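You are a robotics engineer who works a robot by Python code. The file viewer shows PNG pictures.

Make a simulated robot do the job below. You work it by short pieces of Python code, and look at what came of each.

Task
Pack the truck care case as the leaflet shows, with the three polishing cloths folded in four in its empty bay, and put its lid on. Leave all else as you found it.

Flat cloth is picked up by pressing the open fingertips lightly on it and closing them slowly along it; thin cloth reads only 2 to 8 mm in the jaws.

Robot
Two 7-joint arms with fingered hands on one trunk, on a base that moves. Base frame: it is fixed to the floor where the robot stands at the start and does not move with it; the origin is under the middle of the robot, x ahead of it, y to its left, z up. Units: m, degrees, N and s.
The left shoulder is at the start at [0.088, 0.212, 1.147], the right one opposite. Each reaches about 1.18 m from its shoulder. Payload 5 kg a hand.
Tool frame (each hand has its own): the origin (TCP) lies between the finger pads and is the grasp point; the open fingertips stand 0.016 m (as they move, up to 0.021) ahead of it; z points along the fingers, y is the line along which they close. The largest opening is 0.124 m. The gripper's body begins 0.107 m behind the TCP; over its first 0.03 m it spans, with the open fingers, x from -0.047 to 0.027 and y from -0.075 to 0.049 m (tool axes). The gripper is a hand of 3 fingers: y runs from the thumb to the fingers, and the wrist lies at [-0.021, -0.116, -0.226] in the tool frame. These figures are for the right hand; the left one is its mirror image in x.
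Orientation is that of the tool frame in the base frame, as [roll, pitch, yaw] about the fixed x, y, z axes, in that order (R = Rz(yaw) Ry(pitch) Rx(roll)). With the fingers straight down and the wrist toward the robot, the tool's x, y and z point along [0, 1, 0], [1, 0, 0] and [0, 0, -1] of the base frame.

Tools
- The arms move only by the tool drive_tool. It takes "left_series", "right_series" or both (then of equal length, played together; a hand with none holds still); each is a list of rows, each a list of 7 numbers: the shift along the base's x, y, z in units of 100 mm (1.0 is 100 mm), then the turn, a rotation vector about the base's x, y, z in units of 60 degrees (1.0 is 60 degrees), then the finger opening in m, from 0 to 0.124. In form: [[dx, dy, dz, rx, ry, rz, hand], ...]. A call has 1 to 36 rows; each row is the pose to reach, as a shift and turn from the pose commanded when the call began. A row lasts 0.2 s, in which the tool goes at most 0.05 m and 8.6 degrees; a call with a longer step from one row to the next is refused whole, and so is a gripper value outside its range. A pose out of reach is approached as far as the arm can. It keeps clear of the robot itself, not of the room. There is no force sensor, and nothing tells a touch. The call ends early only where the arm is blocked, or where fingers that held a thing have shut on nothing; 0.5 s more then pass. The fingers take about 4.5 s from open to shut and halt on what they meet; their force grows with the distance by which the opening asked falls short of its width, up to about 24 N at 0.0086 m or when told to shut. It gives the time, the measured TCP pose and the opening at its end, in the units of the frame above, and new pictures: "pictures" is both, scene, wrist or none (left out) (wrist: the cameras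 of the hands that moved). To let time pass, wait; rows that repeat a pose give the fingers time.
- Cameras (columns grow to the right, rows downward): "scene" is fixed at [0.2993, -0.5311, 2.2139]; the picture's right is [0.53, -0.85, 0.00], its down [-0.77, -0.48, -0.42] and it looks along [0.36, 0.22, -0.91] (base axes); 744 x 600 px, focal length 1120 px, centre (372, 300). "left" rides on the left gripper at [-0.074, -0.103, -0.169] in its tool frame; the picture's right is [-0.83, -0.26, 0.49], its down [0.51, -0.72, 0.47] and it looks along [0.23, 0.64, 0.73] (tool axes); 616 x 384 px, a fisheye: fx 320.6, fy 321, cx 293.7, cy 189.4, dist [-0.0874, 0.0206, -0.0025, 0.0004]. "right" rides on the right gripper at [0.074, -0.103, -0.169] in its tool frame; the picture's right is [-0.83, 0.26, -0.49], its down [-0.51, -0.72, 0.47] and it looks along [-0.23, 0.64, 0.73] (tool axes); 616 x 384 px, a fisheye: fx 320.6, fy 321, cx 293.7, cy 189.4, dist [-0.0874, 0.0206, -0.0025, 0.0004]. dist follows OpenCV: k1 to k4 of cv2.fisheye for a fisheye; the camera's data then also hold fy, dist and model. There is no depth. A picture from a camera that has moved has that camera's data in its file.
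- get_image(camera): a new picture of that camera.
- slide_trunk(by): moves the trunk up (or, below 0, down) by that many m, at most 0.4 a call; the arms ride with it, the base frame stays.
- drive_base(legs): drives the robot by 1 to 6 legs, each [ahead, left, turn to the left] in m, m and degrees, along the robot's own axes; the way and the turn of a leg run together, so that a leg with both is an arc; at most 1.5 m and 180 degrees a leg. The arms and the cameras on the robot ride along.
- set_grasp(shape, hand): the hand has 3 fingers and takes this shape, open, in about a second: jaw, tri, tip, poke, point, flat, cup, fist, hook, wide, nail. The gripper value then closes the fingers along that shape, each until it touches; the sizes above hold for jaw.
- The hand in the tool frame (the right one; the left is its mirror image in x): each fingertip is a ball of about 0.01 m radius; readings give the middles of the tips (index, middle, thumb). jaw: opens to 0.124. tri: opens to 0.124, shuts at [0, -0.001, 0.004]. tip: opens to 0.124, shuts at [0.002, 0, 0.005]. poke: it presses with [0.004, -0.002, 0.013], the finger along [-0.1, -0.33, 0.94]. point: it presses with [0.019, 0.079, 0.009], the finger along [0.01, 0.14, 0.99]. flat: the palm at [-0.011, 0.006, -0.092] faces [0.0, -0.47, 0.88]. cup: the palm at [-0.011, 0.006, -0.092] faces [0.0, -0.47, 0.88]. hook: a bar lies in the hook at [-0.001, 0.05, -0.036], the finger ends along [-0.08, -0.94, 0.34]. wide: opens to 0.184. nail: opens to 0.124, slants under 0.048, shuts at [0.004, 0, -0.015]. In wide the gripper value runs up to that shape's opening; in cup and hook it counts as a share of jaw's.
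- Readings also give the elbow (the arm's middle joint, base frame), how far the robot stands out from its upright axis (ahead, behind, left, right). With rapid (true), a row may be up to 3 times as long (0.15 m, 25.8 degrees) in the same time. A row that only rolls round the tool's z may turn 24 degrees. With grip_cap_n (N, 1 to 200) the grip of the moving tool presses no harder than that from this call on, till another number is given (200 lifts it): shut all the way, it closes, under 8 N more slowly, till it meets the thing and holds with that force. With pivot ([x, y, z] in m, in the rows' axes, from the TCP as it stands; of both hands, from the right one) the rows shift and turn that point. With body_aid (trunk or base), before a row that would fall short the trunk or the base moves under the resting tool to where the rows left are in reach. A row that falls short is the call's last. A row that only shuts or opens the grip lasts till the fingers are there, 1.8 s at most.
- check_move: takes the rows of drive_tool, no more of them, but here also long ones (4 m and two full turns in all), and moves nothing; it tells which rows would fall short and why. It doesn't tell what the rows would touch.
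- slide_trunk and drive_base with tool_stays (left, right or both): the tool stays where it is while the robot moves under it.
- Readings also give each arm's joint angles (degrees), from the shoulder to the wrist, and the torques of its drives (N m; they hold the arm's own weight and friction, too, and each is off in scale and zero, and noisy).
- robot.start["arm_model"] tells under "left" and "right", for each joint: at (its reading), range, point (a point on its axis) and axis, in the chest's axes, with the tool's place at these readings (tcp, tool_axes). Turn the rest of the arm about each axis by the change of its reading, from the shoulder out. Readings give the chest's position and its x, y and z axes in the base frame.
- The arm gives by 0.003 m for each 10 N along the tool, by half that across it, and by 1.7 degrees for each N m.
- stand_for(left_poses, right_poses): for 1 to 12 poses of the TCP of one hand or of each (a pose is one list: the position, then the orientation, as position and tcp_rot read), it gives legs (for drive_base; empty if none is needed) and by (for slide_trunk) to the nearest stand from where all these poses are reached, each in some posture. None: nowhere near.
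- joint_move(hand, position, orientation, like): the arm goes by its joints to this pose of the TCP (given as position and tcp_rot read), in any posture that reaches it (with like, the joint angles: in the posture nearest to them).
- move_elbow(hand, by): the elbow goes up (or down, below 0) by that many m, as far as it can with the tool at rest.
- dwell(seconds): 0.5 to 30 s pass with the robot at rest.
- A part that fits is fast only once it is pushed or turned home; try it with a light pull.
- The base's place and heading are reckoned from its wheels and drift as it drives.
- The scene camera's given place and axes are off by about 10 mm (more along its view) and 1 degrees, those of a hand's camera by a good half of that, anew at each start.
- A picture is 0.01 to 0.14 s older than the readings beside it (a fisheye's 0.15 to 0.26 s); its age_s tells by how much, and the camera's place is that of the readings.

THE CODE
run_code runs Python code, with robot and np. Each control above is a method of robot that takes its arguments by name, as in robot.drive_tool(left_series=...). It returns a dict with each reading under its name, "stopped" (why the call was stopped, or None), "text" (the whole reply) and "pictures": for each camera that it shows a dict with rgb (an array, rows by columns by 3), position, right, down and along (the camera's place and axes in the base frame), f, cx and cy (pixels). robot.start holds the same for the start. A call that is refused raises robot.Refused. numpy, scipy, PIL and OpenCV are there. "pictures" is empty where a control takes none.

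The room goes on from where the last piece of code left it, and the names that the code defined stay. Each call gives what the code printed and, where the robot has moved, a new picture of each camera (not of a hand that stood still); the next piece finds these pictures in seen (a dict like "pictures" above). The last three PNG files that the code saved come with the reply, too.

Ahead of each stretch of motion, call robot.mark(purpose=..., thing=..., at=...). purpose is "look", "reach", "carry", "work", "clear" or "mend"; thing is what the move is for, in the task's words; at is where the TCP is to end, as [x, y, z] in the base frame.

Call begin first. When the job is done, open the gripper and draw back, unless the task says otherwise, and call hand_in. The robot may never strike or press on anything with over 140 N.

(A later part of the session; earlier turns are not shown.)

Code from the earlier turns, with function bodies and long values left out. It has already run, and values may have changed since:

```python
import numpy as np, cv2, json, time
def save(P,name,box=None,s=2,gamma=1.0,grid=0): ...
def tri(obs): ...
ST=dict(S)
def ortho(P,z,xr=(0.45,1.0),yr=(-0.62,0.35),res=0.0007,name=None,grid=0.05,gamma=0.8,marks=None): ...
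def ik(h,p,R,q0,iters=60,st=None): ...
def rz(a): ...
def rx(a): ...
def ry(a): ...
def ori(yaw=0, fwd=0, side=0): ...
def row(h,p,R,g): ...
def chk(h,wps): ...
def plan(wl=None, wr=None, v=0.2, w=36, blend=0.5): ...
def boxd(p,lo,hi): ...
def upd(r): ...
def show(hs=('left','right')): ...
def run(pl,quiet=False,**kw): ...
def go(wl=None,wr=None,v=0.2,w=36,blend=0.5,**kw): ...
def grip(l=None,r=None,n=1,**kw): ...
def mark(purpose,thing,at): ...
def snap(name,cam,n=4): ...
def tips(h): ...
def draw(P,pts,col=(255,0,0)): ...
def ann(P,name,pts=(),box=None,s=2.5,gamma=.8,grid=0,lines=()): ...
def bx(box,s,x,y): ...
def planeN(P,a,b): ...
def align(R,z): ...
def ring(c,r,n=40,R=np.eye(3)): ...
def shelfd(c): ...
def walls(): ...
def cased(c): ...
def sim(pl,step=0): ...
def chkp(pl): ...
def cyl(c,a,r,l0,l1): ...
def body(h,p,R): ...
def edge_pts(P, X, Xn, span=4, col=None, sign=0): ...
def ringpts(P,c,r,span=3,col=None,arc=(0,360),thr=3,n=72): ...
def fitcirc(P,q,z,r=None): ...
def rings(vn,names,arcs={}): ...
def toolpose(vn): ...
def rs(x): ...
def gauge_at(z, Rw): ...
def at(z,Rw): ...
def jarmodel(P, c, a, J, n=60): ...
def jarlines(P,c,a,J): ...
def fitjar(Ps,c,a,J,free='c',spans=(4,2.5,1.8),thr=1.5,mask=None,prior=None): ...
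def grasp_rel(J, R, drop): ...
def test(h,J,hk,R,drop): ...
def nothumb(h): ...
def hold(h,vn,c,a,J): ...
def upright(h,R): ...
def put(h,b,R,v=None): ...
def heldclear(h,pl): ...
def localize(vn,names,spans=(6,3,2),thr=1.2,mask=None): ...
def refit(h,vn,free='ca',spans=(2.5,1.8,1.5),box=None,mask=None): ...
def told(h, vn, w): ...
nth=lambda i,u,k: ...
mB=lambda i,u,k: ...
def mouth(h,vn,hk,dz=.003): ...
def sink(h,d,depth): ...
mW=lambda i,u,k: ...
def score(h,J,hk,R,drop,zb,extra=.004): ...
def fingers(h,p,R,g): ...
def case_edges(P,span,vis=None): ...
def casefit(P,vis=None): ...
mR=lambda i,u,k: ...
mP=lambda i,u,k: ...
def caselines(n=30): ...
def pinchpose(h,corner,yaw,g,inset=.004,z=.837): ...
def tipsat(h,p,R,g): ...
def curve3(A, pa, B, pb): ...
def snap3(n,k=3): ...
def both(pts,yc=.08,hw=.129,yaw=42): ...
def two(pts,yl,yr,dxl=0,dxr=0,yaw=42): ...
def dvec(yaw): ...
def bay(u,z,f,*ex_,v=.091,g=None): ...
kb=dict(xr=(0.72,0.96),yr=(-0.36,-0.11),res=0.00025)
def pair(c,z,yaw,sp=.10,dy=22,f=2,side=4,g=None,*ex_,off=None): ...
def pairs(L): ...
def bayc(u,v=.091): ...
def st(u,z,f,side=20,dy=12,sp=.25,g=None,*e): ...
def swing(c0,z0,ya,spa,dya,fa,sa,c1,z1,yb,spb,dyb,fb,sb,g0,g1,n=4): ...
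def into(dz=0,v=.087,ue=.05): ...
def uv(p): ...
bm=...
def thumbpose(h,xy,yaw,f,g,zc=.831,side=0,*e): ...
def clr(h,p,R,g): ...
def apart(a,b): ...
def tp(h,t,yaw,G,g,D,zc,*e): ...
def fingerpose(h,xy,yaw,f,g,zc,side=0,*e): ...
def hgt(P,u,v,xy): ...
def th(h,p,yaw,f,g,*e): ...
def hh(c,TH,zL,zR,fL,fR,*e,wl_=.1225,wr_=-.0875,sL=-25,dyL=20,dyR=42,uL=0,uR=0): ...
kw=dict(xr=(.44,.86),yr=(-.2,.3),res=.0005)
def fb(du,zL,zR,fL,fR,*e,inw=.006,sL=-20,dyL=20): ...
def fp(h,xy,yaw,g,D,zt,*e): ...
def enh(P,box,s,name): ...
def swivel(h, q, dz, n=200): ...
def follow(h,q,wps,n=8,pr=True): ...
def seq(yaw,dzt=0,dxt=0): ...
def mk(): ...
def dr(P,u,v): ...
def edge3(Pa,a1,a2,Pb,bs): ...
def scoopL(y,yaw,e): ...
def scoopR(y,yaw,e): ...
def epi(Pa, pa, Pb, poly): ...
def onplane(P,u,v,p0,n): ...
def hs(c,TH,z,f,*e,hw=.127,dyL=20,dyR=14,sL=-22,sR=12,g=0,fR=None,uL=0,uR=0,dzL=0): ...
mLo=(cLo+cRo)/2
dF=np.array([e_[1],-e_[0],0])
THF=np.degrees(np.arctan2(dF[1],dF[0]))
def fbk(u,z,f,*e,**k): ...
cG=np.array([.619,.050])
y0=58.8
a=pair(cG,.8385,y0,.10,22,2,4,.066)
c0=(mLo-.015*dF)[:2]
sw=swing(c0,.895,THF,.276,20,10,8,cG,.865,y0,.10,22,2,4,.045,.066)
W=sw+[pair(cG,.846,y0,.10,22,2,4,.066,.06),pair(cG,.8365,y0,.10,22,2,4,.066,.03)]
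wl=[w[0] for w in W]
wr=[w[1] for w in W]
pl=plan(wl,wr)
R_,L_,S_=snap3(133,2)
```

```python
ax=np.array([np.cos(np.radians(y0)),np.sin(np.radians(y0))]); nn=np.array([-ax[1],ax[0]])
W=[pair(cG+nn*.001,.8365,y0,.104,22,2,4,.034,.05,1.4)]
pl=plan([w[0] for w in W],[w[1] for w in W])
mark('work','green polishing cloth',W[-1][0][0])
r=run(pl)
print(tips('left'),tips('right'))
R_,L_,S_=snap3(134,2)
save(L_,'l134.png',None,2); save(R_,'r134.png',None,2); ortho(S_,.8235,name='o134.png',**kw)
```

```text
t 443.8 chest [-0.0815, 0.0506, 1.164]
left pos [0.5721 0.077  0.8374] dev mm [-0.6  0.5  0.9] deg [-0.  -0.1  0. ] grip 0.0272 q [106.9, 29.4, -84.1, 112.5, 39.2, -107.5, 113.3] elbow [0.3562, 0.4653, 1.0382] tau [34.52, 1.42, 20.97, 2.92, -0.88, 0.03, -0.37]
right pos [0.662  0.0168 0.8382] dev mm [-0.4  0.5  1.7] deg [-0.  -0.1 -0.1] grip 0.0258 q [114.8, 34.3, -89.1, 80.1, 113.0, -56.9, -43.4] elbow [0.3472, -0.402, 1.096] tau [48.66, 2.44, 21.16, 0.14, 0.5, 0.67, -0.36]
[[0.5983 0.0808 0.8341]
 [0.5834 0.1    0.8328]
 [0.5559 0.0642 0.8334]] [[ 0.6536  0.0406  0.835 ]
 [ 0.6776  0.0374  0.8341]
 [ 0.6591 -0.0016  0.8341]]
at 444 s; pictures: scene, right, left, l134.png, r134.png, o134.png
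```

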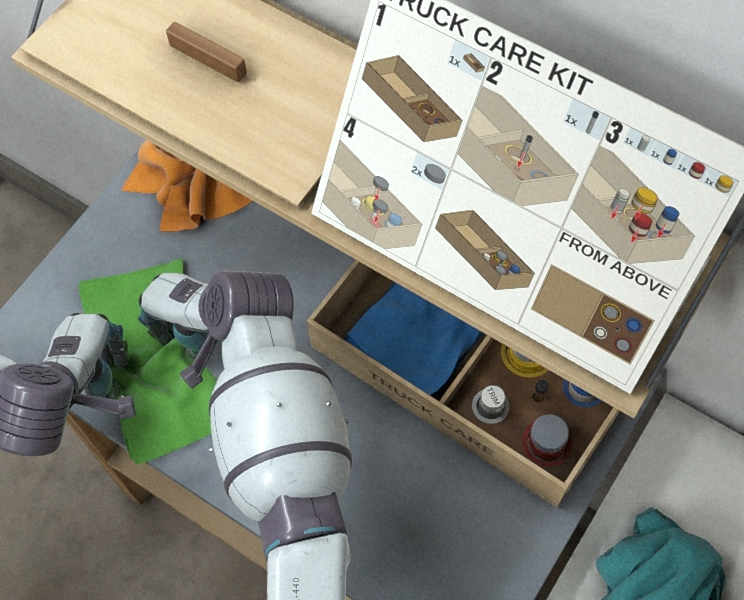

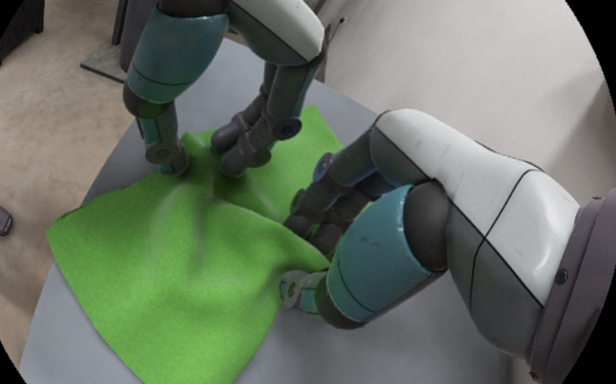

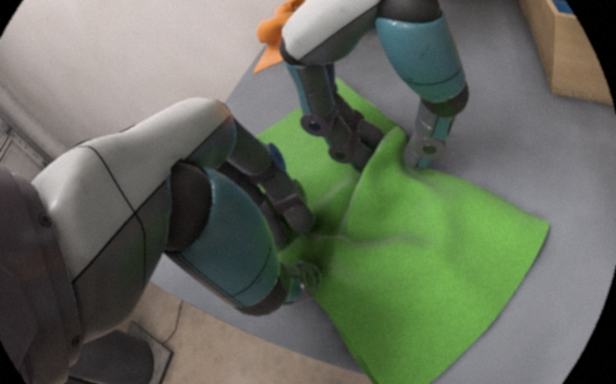

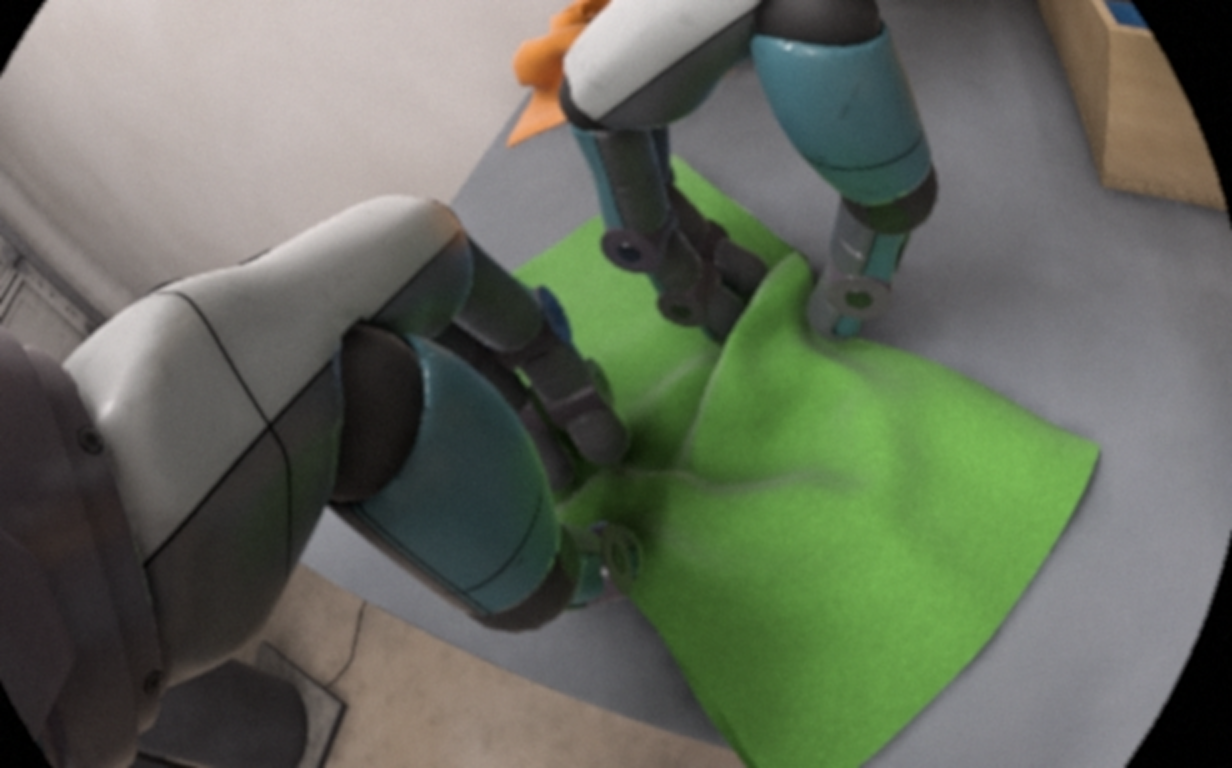

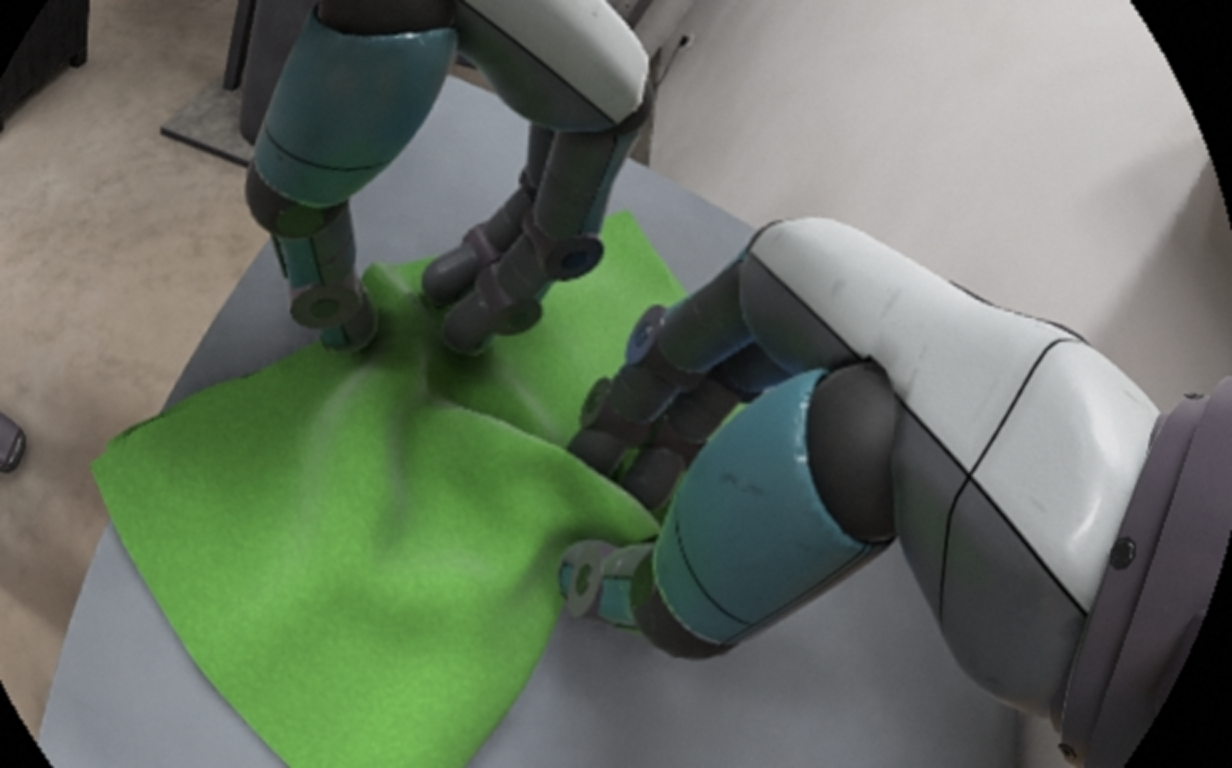

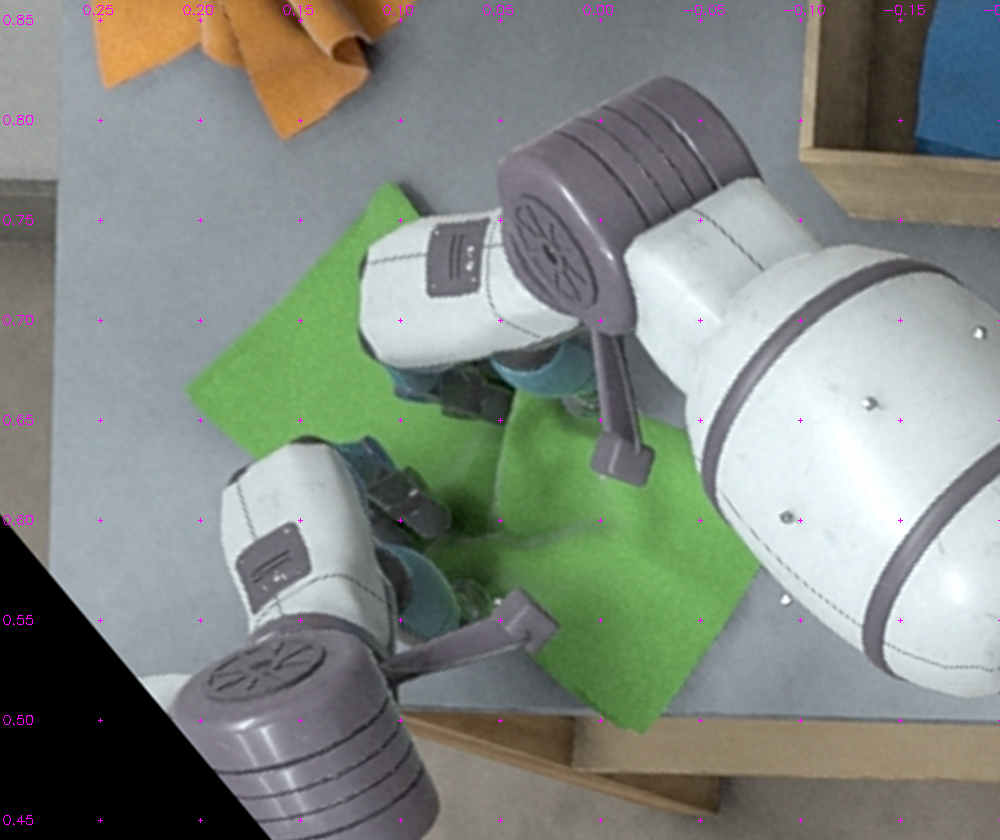

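```python
txy=np.array([.5569,.0652]); yl=y0-22
wl=[thumbpose('left',txy,yl,12,.034,.8318,-4,.08),thumbpose('left',txy,yl,9,.051,.8318,-4,.05,.7),thumbpose('left',txy,yl,-.5,.051,.8313,-3,.05,.5),
    thumbpose('left',txy,yl,-1,.034,.8313,-3,.05,.8)]
for w in wl: print(np.round(w[0],4),np.round(w[1][:,2],3),np.round(tipsat('left',*w[:3]),4).tolist())
pl=plan(wl,None,blend=.2); sim(pl,0)
```

```text
[0.5766 0.08   0.8414] [ 0.208  0.068 -0.976] [[0.6079, 0.0867, 0.8322], [0.5935, 0.1066, 0.8305], [0.5584, 0.065, 0.8201]]
[0.5837 0.0853 0.8414] [ 0.167  0.038 -0.985] [[0.6213, 0.0968, 0.8319], [0.6068, 0.1166, 0.8302], [0.5579, 0.0647, 0.82]]
[0.5846 0.086  0.835 ] [ 0.024 -0.047 -0.999] [[0.6204, 0.0963, 0.8193], [0.6057, 0.116, 0.8181], [0.5562, 0.0636, 0.8193]]
[0.5778 0.0809 0.8348] [ 0.017 -0.052 -0.998] [[0.6067, 0.0861, 0.819], [0.592, 0.1057, 0.8177], [0.5561, 0.0636, 0.8193]]
left 14 rows; clear shelf 0.240 case 0.227 fingers-case 0.242 table 0.069; ik err 0.0001; max dq 3 [ 107.   30.  -83.  110.   42. -106.  111.]
 hands apart: min 0.024 at row 9, end 0.024
at 444 s; pictures: none, as the robot has not moved
```

```python
mark('mend','green polishing cloth',wl[-1][0])
r=run(pl)
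print(tips('left'),tips('right'))
R_,L_,S_=snap3(135,2)
save(L_,'l135.png',None,2); save(R_,'r135.png',None,2); ortho(S_,.8235,name='o135.png',**kw)
```

```text
t 447.1 chest [-0.0813, 0.0507, 1.1634]
left pos [0.5778 0.0818 0.8363] dev mm [-0.   0.9  1.5] deg [ 0.3 -0.2  0.1] grip 0.0265 q [106.9, 29.8, -82.8, 110.6, 42.0, -106.5, 111.0] elbow [0.355, 0.468, 1.0378] tau [36.4, 0.97, 20.11, 1.72, -0.69, 0.41, -0.32]
[[0.6004 0.0851 0.8321]
 [0.5861 0.1037 0.8321]
 [0.5631 0.0687 0.8339]] [[ 0.6534  0.0406  0.8354]
 [ 0.6778  0.0386  0.835 ]
 [ 0.6592 -0.0028  0.8347]]
at 447 s; pictures: scene, left, l135.png, r135.png, o135.png
```

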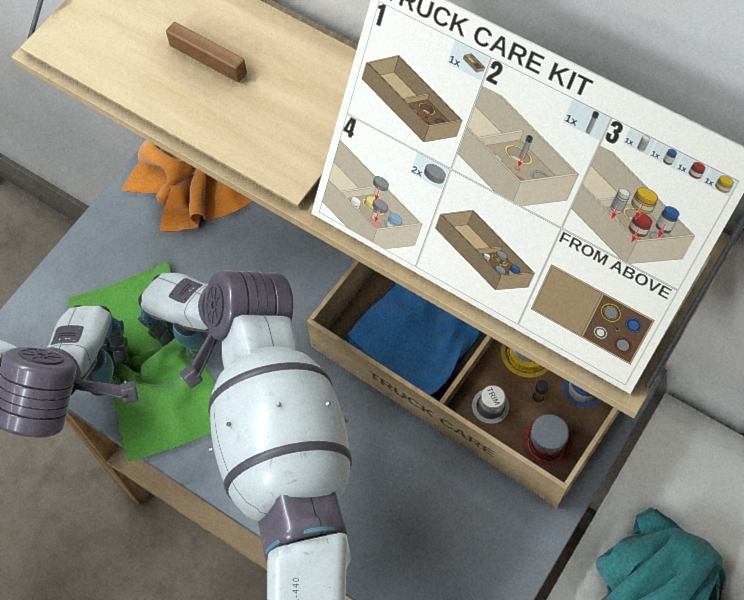

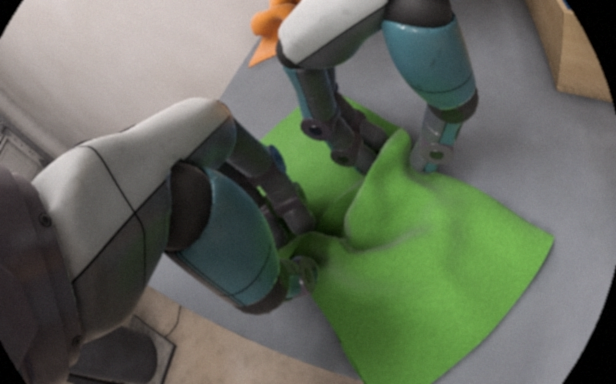

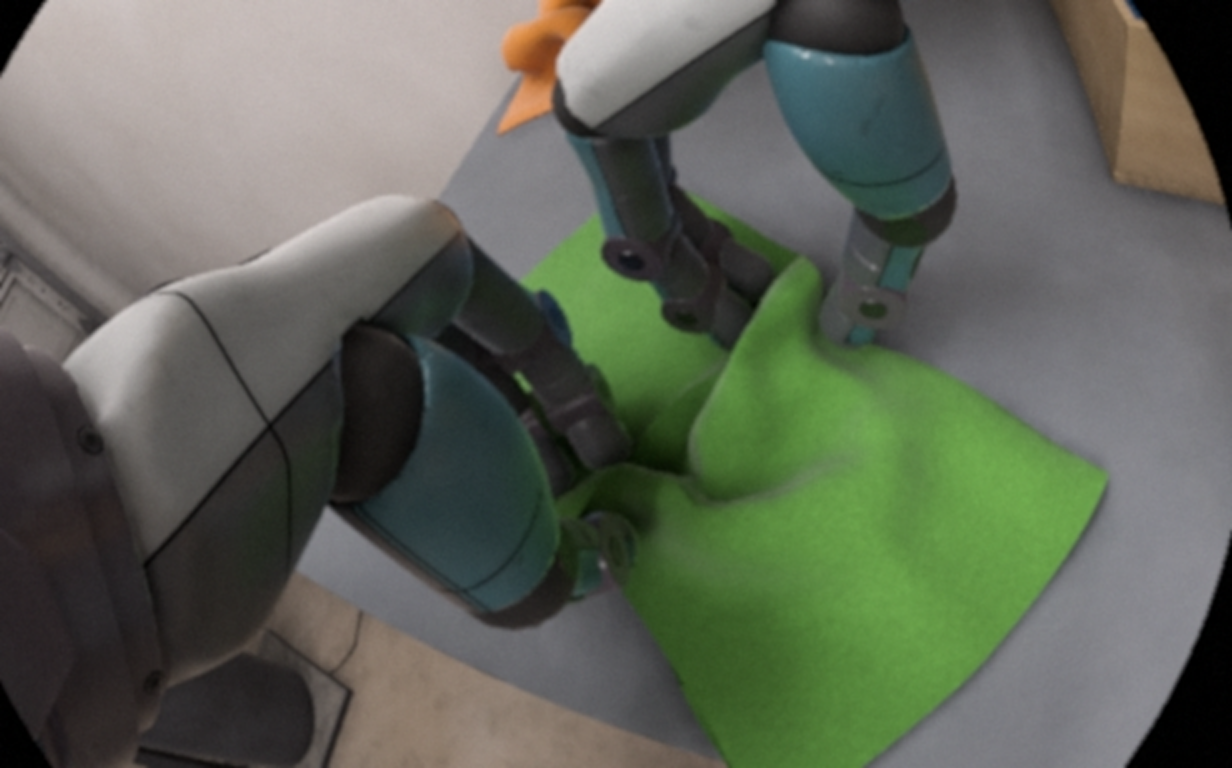

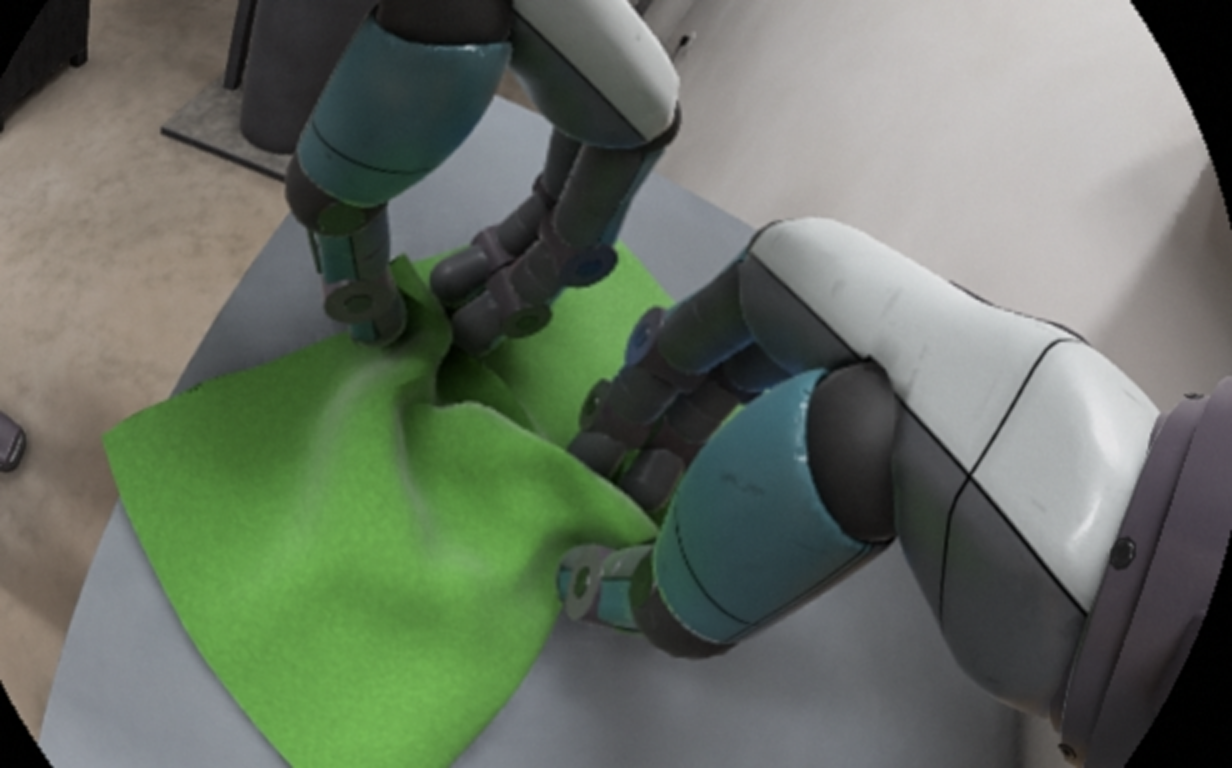

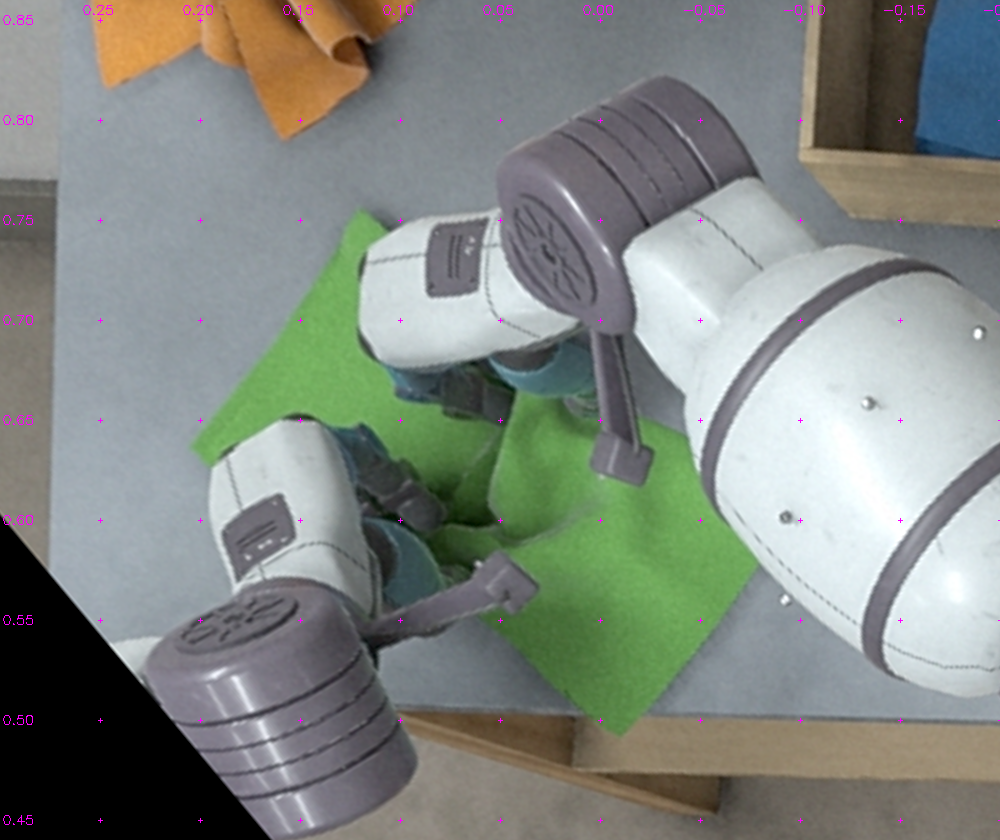

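```python
cP=np.array([.6207,.0527])+ax*.009; yP=56.5
a=pair(cP,.8362,yP,.105,22,1,4,0.,.05,1.3)
W=[a,pair(cP,.8362,yP,.105,22,1,4,0.,.05,.6)]
pl=plan([w[0] for w in W],[w[1] for w in W]); sim(pl,0)
mark('work','green polishing cloth',W[-1][0][0])
r=run(pl)
print(ST['left_fingertips'],ST['right_fingertips'])
R_,L_,S_=snap3(136,2)
save(L_,'l136.png',None,2); save(R_,'r136.png',None,2)
```

```text
left 12 rows; clear shelf 0.244 case 0.231 fingers-case 0.243 table 0.069; ik err 0.0000; max dq 0 [ 107.   31.  -84.  112.   40. -104.  110.]
right 12 rows; clear shelf 0.071 case 0.094 fingers-case 0.110 table 0.071; ik err 0.0000; max dq 1 [116.  33. -90.  79. 112. -56. -40.]
 hands apart: min 0.025 at row 0, end 0.030
t 449.8 chest [-0.0812, 0.0506, 1.1634]
left pos [0.5802 0.0884 0.8368] dev mm [-0.4  0.   0.6] deg [0.2 0.  0.2] grip 0.0088 q [107.0, 31.2, -83.4, 112.1, 39.8, -104.8, 109.8] elbow [0.35, 0.478, 1.04] tau [36.13, 1.31, 21.52, 3.28, -1.08, 0.09, -0.29]
right pos [0.6686 0.0248 0.8378] dev mm [-0.3  0.7  1.6] deg [ 0.3 -0.2 -0.1] grip 0.0104 q [115.3, 33.2, -89.5, 79.5, 111.4, -56.1, -40.1] elbow [0.351, -0.3939, 1.0979] tau [49.42, 3.14, 21.56, -0.87, 0.27, 1.06, -0.41]
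[[-0.0117, 0.0116, 0.0043], [0.0123, 0.0106, 0.0038], [-0.0014, -0.0061, 0.0013]] [[0.0112, 0.0118, 0.0042], [-0.014, 0.0123, 0.0029], [0.0022, -0.0066, 0.0006]]
at 450 s; pictures: scene, right, left, l136.png, r136.png
```

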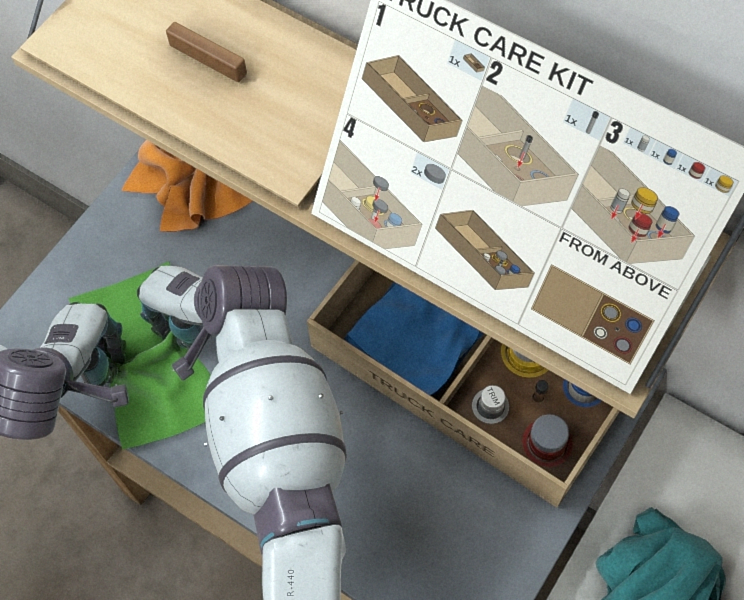

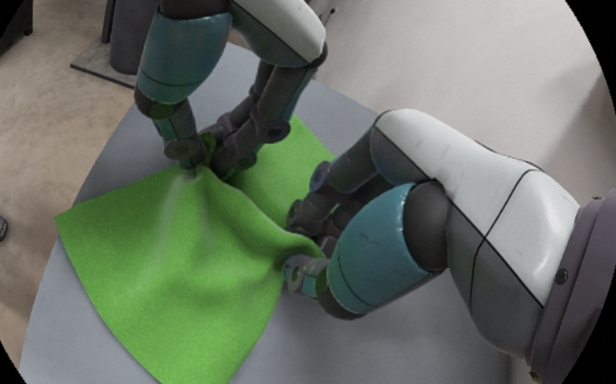

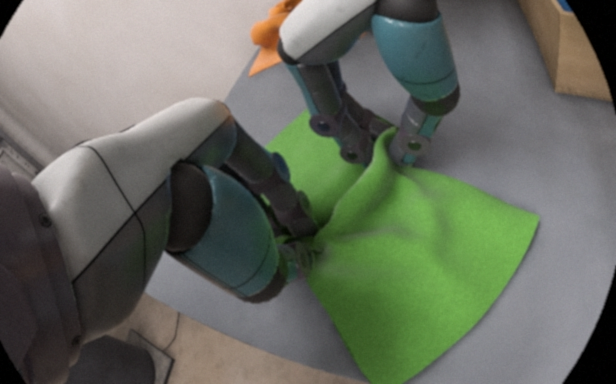

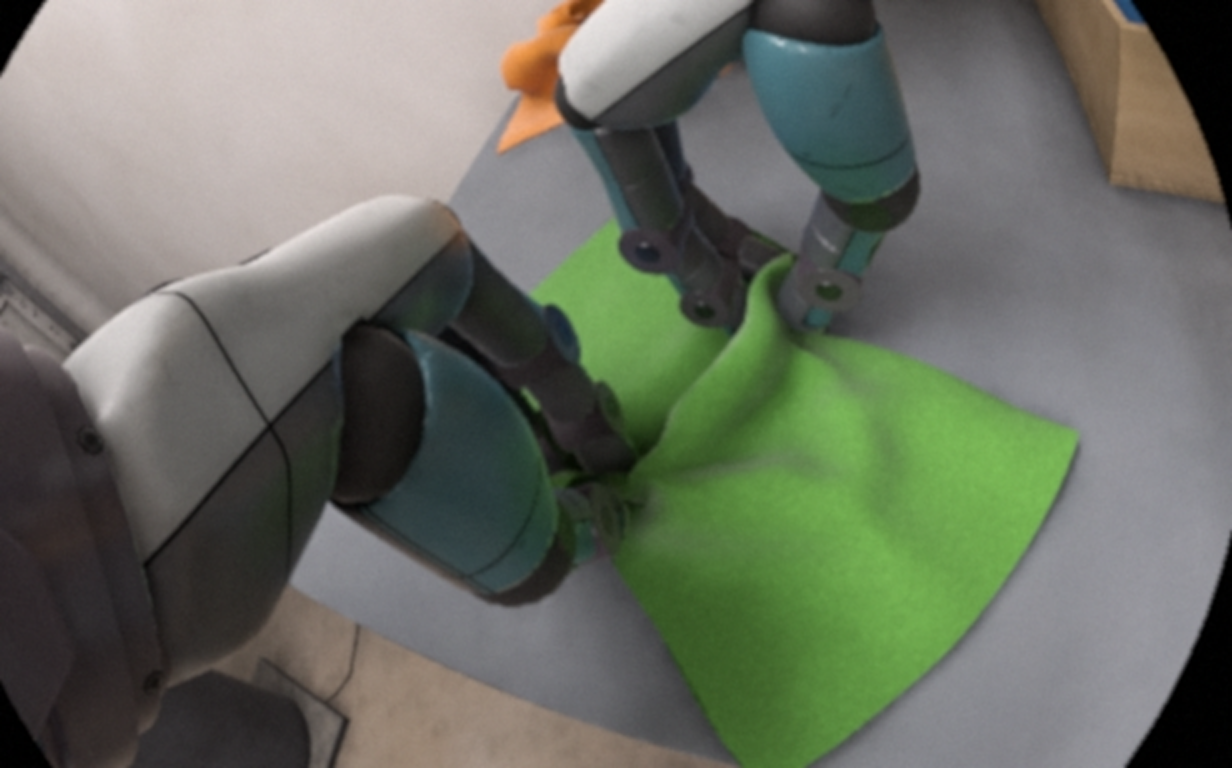

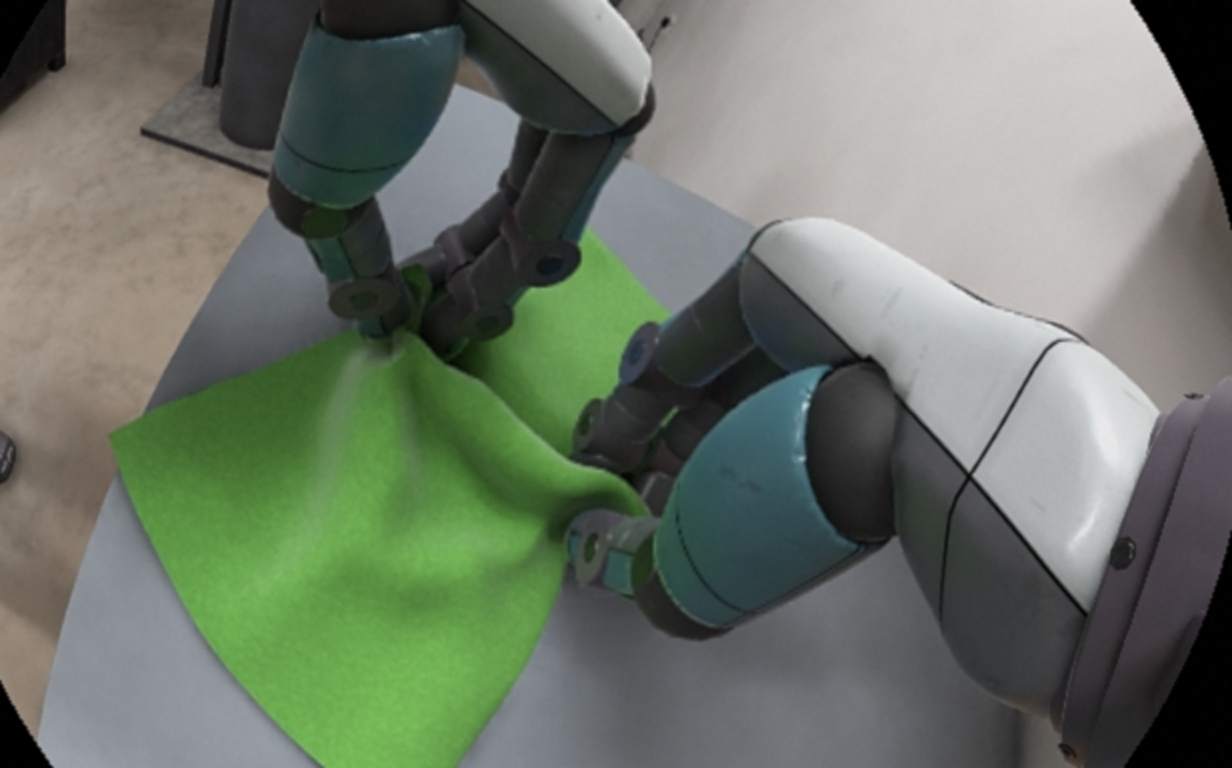

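```python
W=[pair(cP,.86,yP,.105,22,2,4,0.,.05),pair(cP+[-.008,-.008],.925,53,.104,22,4,4,0.,.10),pair([.615,.02],.978,45,.102,22,7,4,0.,.12),pair([.635,-.08],.995,26,.102,22,12,4,0.,.12)]
pl=plan([w[0] for w in W],[w[1] for w in W]); sim(pl,3)
```

```text
left 0 [0.581 0.088 0.838] [ 107.   31.  -83.  112.   40. -105.  110.] elbow [0.35 0.48 1.04] wrist [0.461 0.051 1.059] shelf 0.250 case 0.241 fing 0.246
left 3 [0.58  0.088 0.867] [ 109.   31.  -82.  113.   41. -106.  109.] elbow [0.35 0.48 1.05] wrist [0.456 0.049 1.086] shelf 0.241 case 0.253 fing 0.245
left 6 [0.576 0.081 0.922] [ 113.   31.  -81.  116.   43. -108.  106.] elbow [0.36 0.48 1.08] wrist [0.444 0.046 1.137] shelf 0.204 case 0.263 fing 0.243
left 9 [0.58  0.052 0.974] [ 117.   29.  -80.  116.   44. -106.  100.] elbow [0.37 0.46 1.11] wrist [0.434 0.032 1.181] shelf 0.171 case 0.262 fing 0.227
left 12 [ 0.599 -0.002  0.989] [118.  26. -81. 113.  41. -98.  92.] elbow [0.38 0.44 1.12] wrist [0.442 0.006 1.188] shelf 0.147 case 0.229 fing 0.183
left 15 [ 0.612 -0.035  0.995] [119.  24. -81. 111.  40. -92.  87.] elbow [0.39 0.42 1.13] wrist [ 0.45  -0.009  1.19 ] shelf 0.134 case 0.212 fing 0.160
left 16 rows; clear shelf 0.134 case 0.212 fingers-case 0.160 table 0.073; ik err 0.0002; max dq 3 [119.  24. -81. 111.  40. -92.  87.]
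right 0 [0.669 0.024 0.838] [115.  33. -90.  79. 111. -56. -40.] elbow [ 0.35 -0.39  1.1 ] wrist [ 0.681 -0.101  1.059] shelf 0.069 case 0.099 fing 0.118
right 3 [0.667 0.023 0.867] [117.  34. -89.  81. 112. -57. -39.] elbow [ 0.35 -0.4   1.11] wrist [ 0.678 -0.107  1.086] shelf 0.051 case 0.114 fing 0.121
right 6 [0.659 0.012 0.922] [120.  38. -88.  85. 113. -57. -34.] elbow [ 0.34 -0.43  1.13] wrist [ 0.66  -0.125  1.137] shelf 0.039 case 0.141 fing 0.138
right 9 [ 0.652 -0.027  0.974] [123.  44. -87.  91. 111. -53. -25.] elbow [ 0.3  -0.47  1.16] wrist [ 0.629 -0.172  1.181] shelf 0.066 case 0.168 fing 0.135
right 12 [ 0.655 -0.093  0.989] [124.  52. -88.  96. 106. -48. -16.] elbow [ 0.25 -0.52  1.16] wrist [ 0.596 -0.24   1.188] shelf 0.094 case 0.161 fing 0.105
right 15 [ 0.657 -0.133  0.995] [125.  57. -89.  99. 103. -45. -10.] elbow [ 0.22 -0.54  1.16] wrist [ 0.578 -0.277  1.189] shelf 0.089 case 0.163 fing 0.102
right 16 rows; clear shelf 0.039 case 0.099 fingers-case 0.101 table 0.073; ik err 0.0001; max dq 3 [125.  57. -89.  99. 103. -45. -10.]
 hands apart: min 0.030 at row 0, end 0.044
at 450 s; pictures: none, as the robot has not moved
```

```python
mark('carry','green polishing cloth',W[-1][0][0])
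r=run(pl)
R_,L_,S_=snap3(137,3)
save(L_,'l137.png',None,2); save(R_,'r137.png',None,2)
save(S_,'s137.png',(100,200,520,520),3,.8)
```

```text
t 453.5 chest [-0.0811, 0.0505, 1.1664]
left pos [ 0.6116 -0.0347  0.9955] dev mm [-0.   0.5  0.5] deg [ 0.1  0.  -0.1] grip 0.009 q [121.2, 24.5, -84.0, 110.8, 41.6, -90.8, 88.4] elbow [0.3861, 0.4271, 1.1481] tau [37.15, 0.11, 23.47, -0.71, -1.74, 0.55, -0.19]
right pos [ 0.657  -0.1328  0.9953] dev mm [-0.1  0.3  0.3] deg [-0.   0.3 -0.1] grip 0.0078 q [124.1, 56.9, -87.7, 98.7, 102.3, -45.4, -9.3] elbow [0.2261, -0.5429, 1.1639] tau [42.36, -0.13, 24.24, -1.91, 0.26, 1.69, -0.27]
at 454 s; pictures: scene, right, left, l137.png, r137.png, s137.png
```

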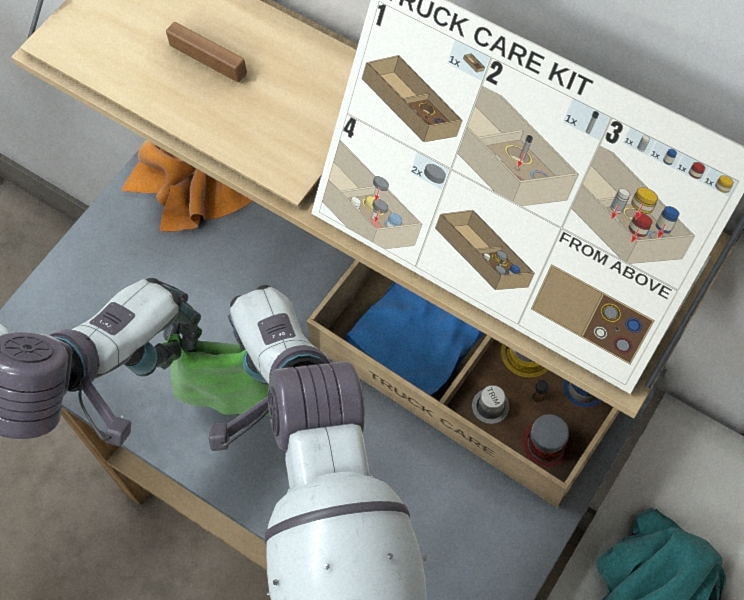

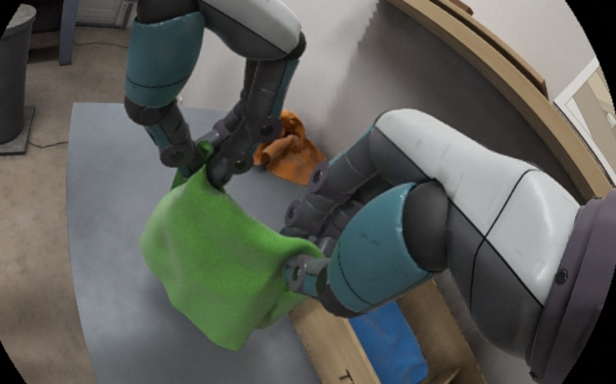

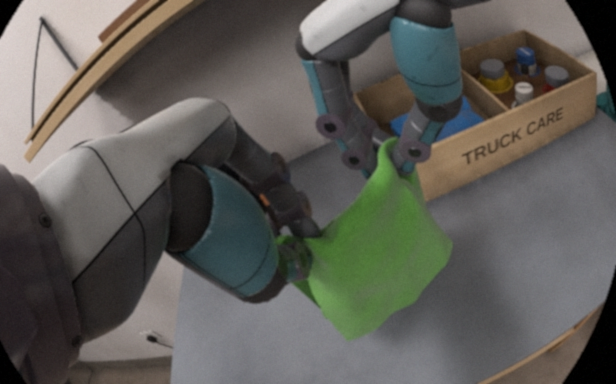

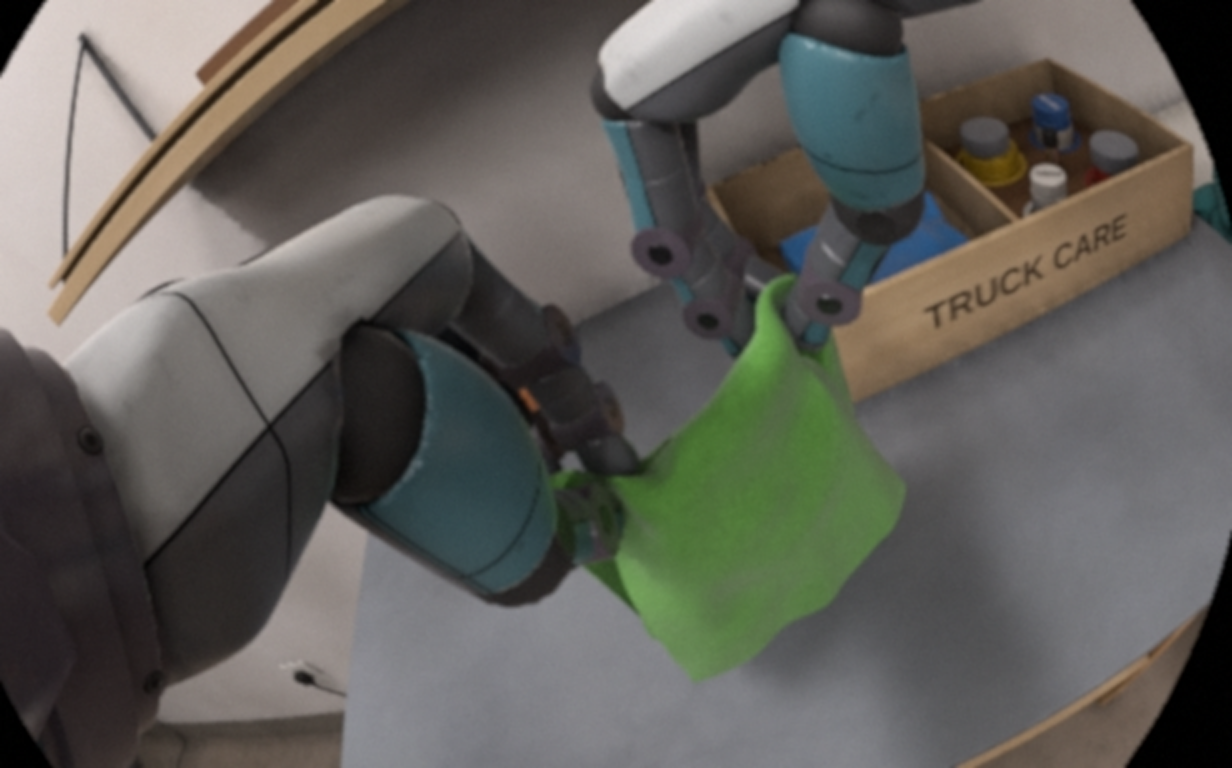

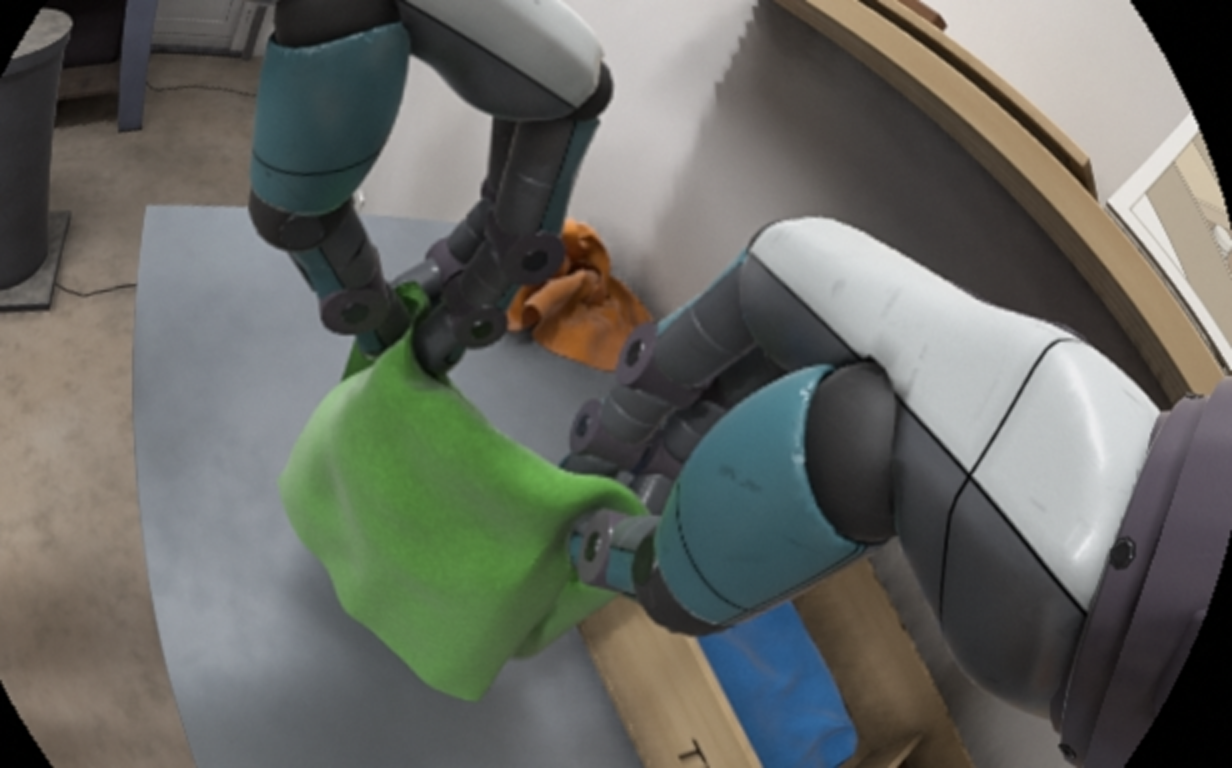

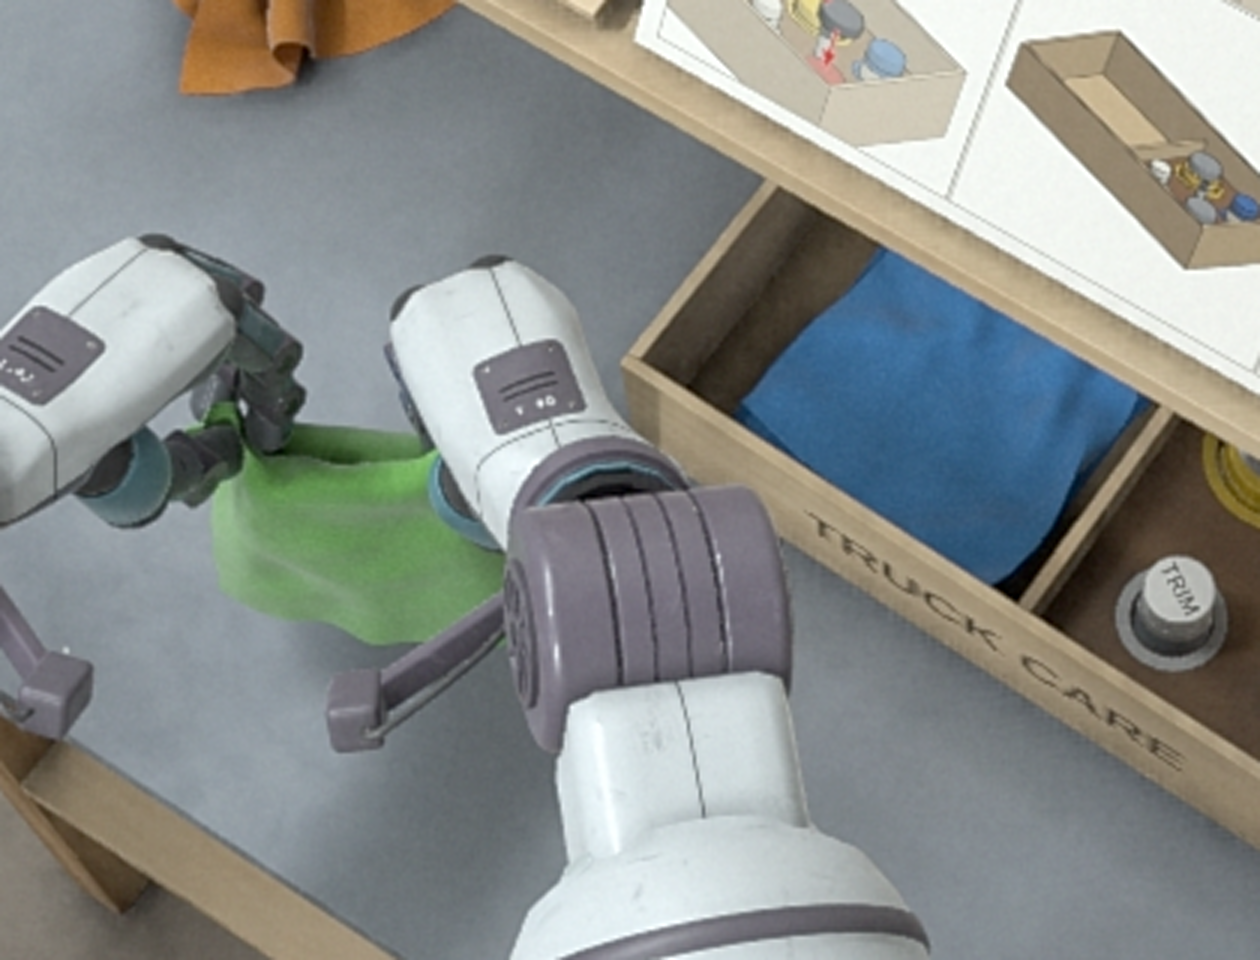

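```python
A=tri([(L_,349,340),(R_,141,245)]); B=tri([(L_,452,245),(R_,237,349)])
print(A,B)
c_=np.array([.635,-.08,0]); d_=np.array([np.cos(np.radians(26)),np.sin(np.radians(26)),0]); n_=np.array([-d_[1],d_[0],0])
for X in (A[0],B[0]): print((X-c_)@d_,(X-c_)@n_,X[2])
I=into(.013,.087,.046)
for w in I: print(np.round(uv(w[0][0]),3),np.round(w[0][0][2],3),np.round(uv(w[1][0]),3),np.round(w[0][1][:,2],2),np.round(w[1][1][:,2],2),w[0][2:])
ortho(S_,.835,name='b137.png',marks=bm,**kb)
```

```text
(array([ 0.5898, -0.0231,  0.8667]), [array([0.6, 0.6]), array([ 0.6, -0.6])]) (array([ 0.6431, -0.1513,  0.8695]), [array([-0.2, -0.2]), array([-0.2,  0.2])])
-0.01568928546912308 0.07090434006505289 0.8667368707217827
-0.02399819333366742 -0.06767675639285324 0.8695183782308995
[-0.096  0.136  0.975] 0.975 [-0.095  0.03   0.975] [ 0.36 -0.2  -0.91] [ 0.37  0.17 -0.91] (0,)
[-0.026  0.136  0.932] 0.932 [-0.025  0.03   0.932] [ 0.33 -0.17 -0.93] [ 0.35  0.14 -0.93] (0,)
[0.009 0.136 0.89 ] 0.89 [0.01 0.03 0.89] [ 0.31 -0.14 -0.94] [ 0.32  0.11 -0.94] (0, 0.1)
[0.045 0.136 0.866] 0.866 [0.046 0.03  0.866] [ 0.31 -0.14 -0.94] [ 0.32  0.11 -0.94] (0, 0.08)
at 454 s; pictures: b137.png
```

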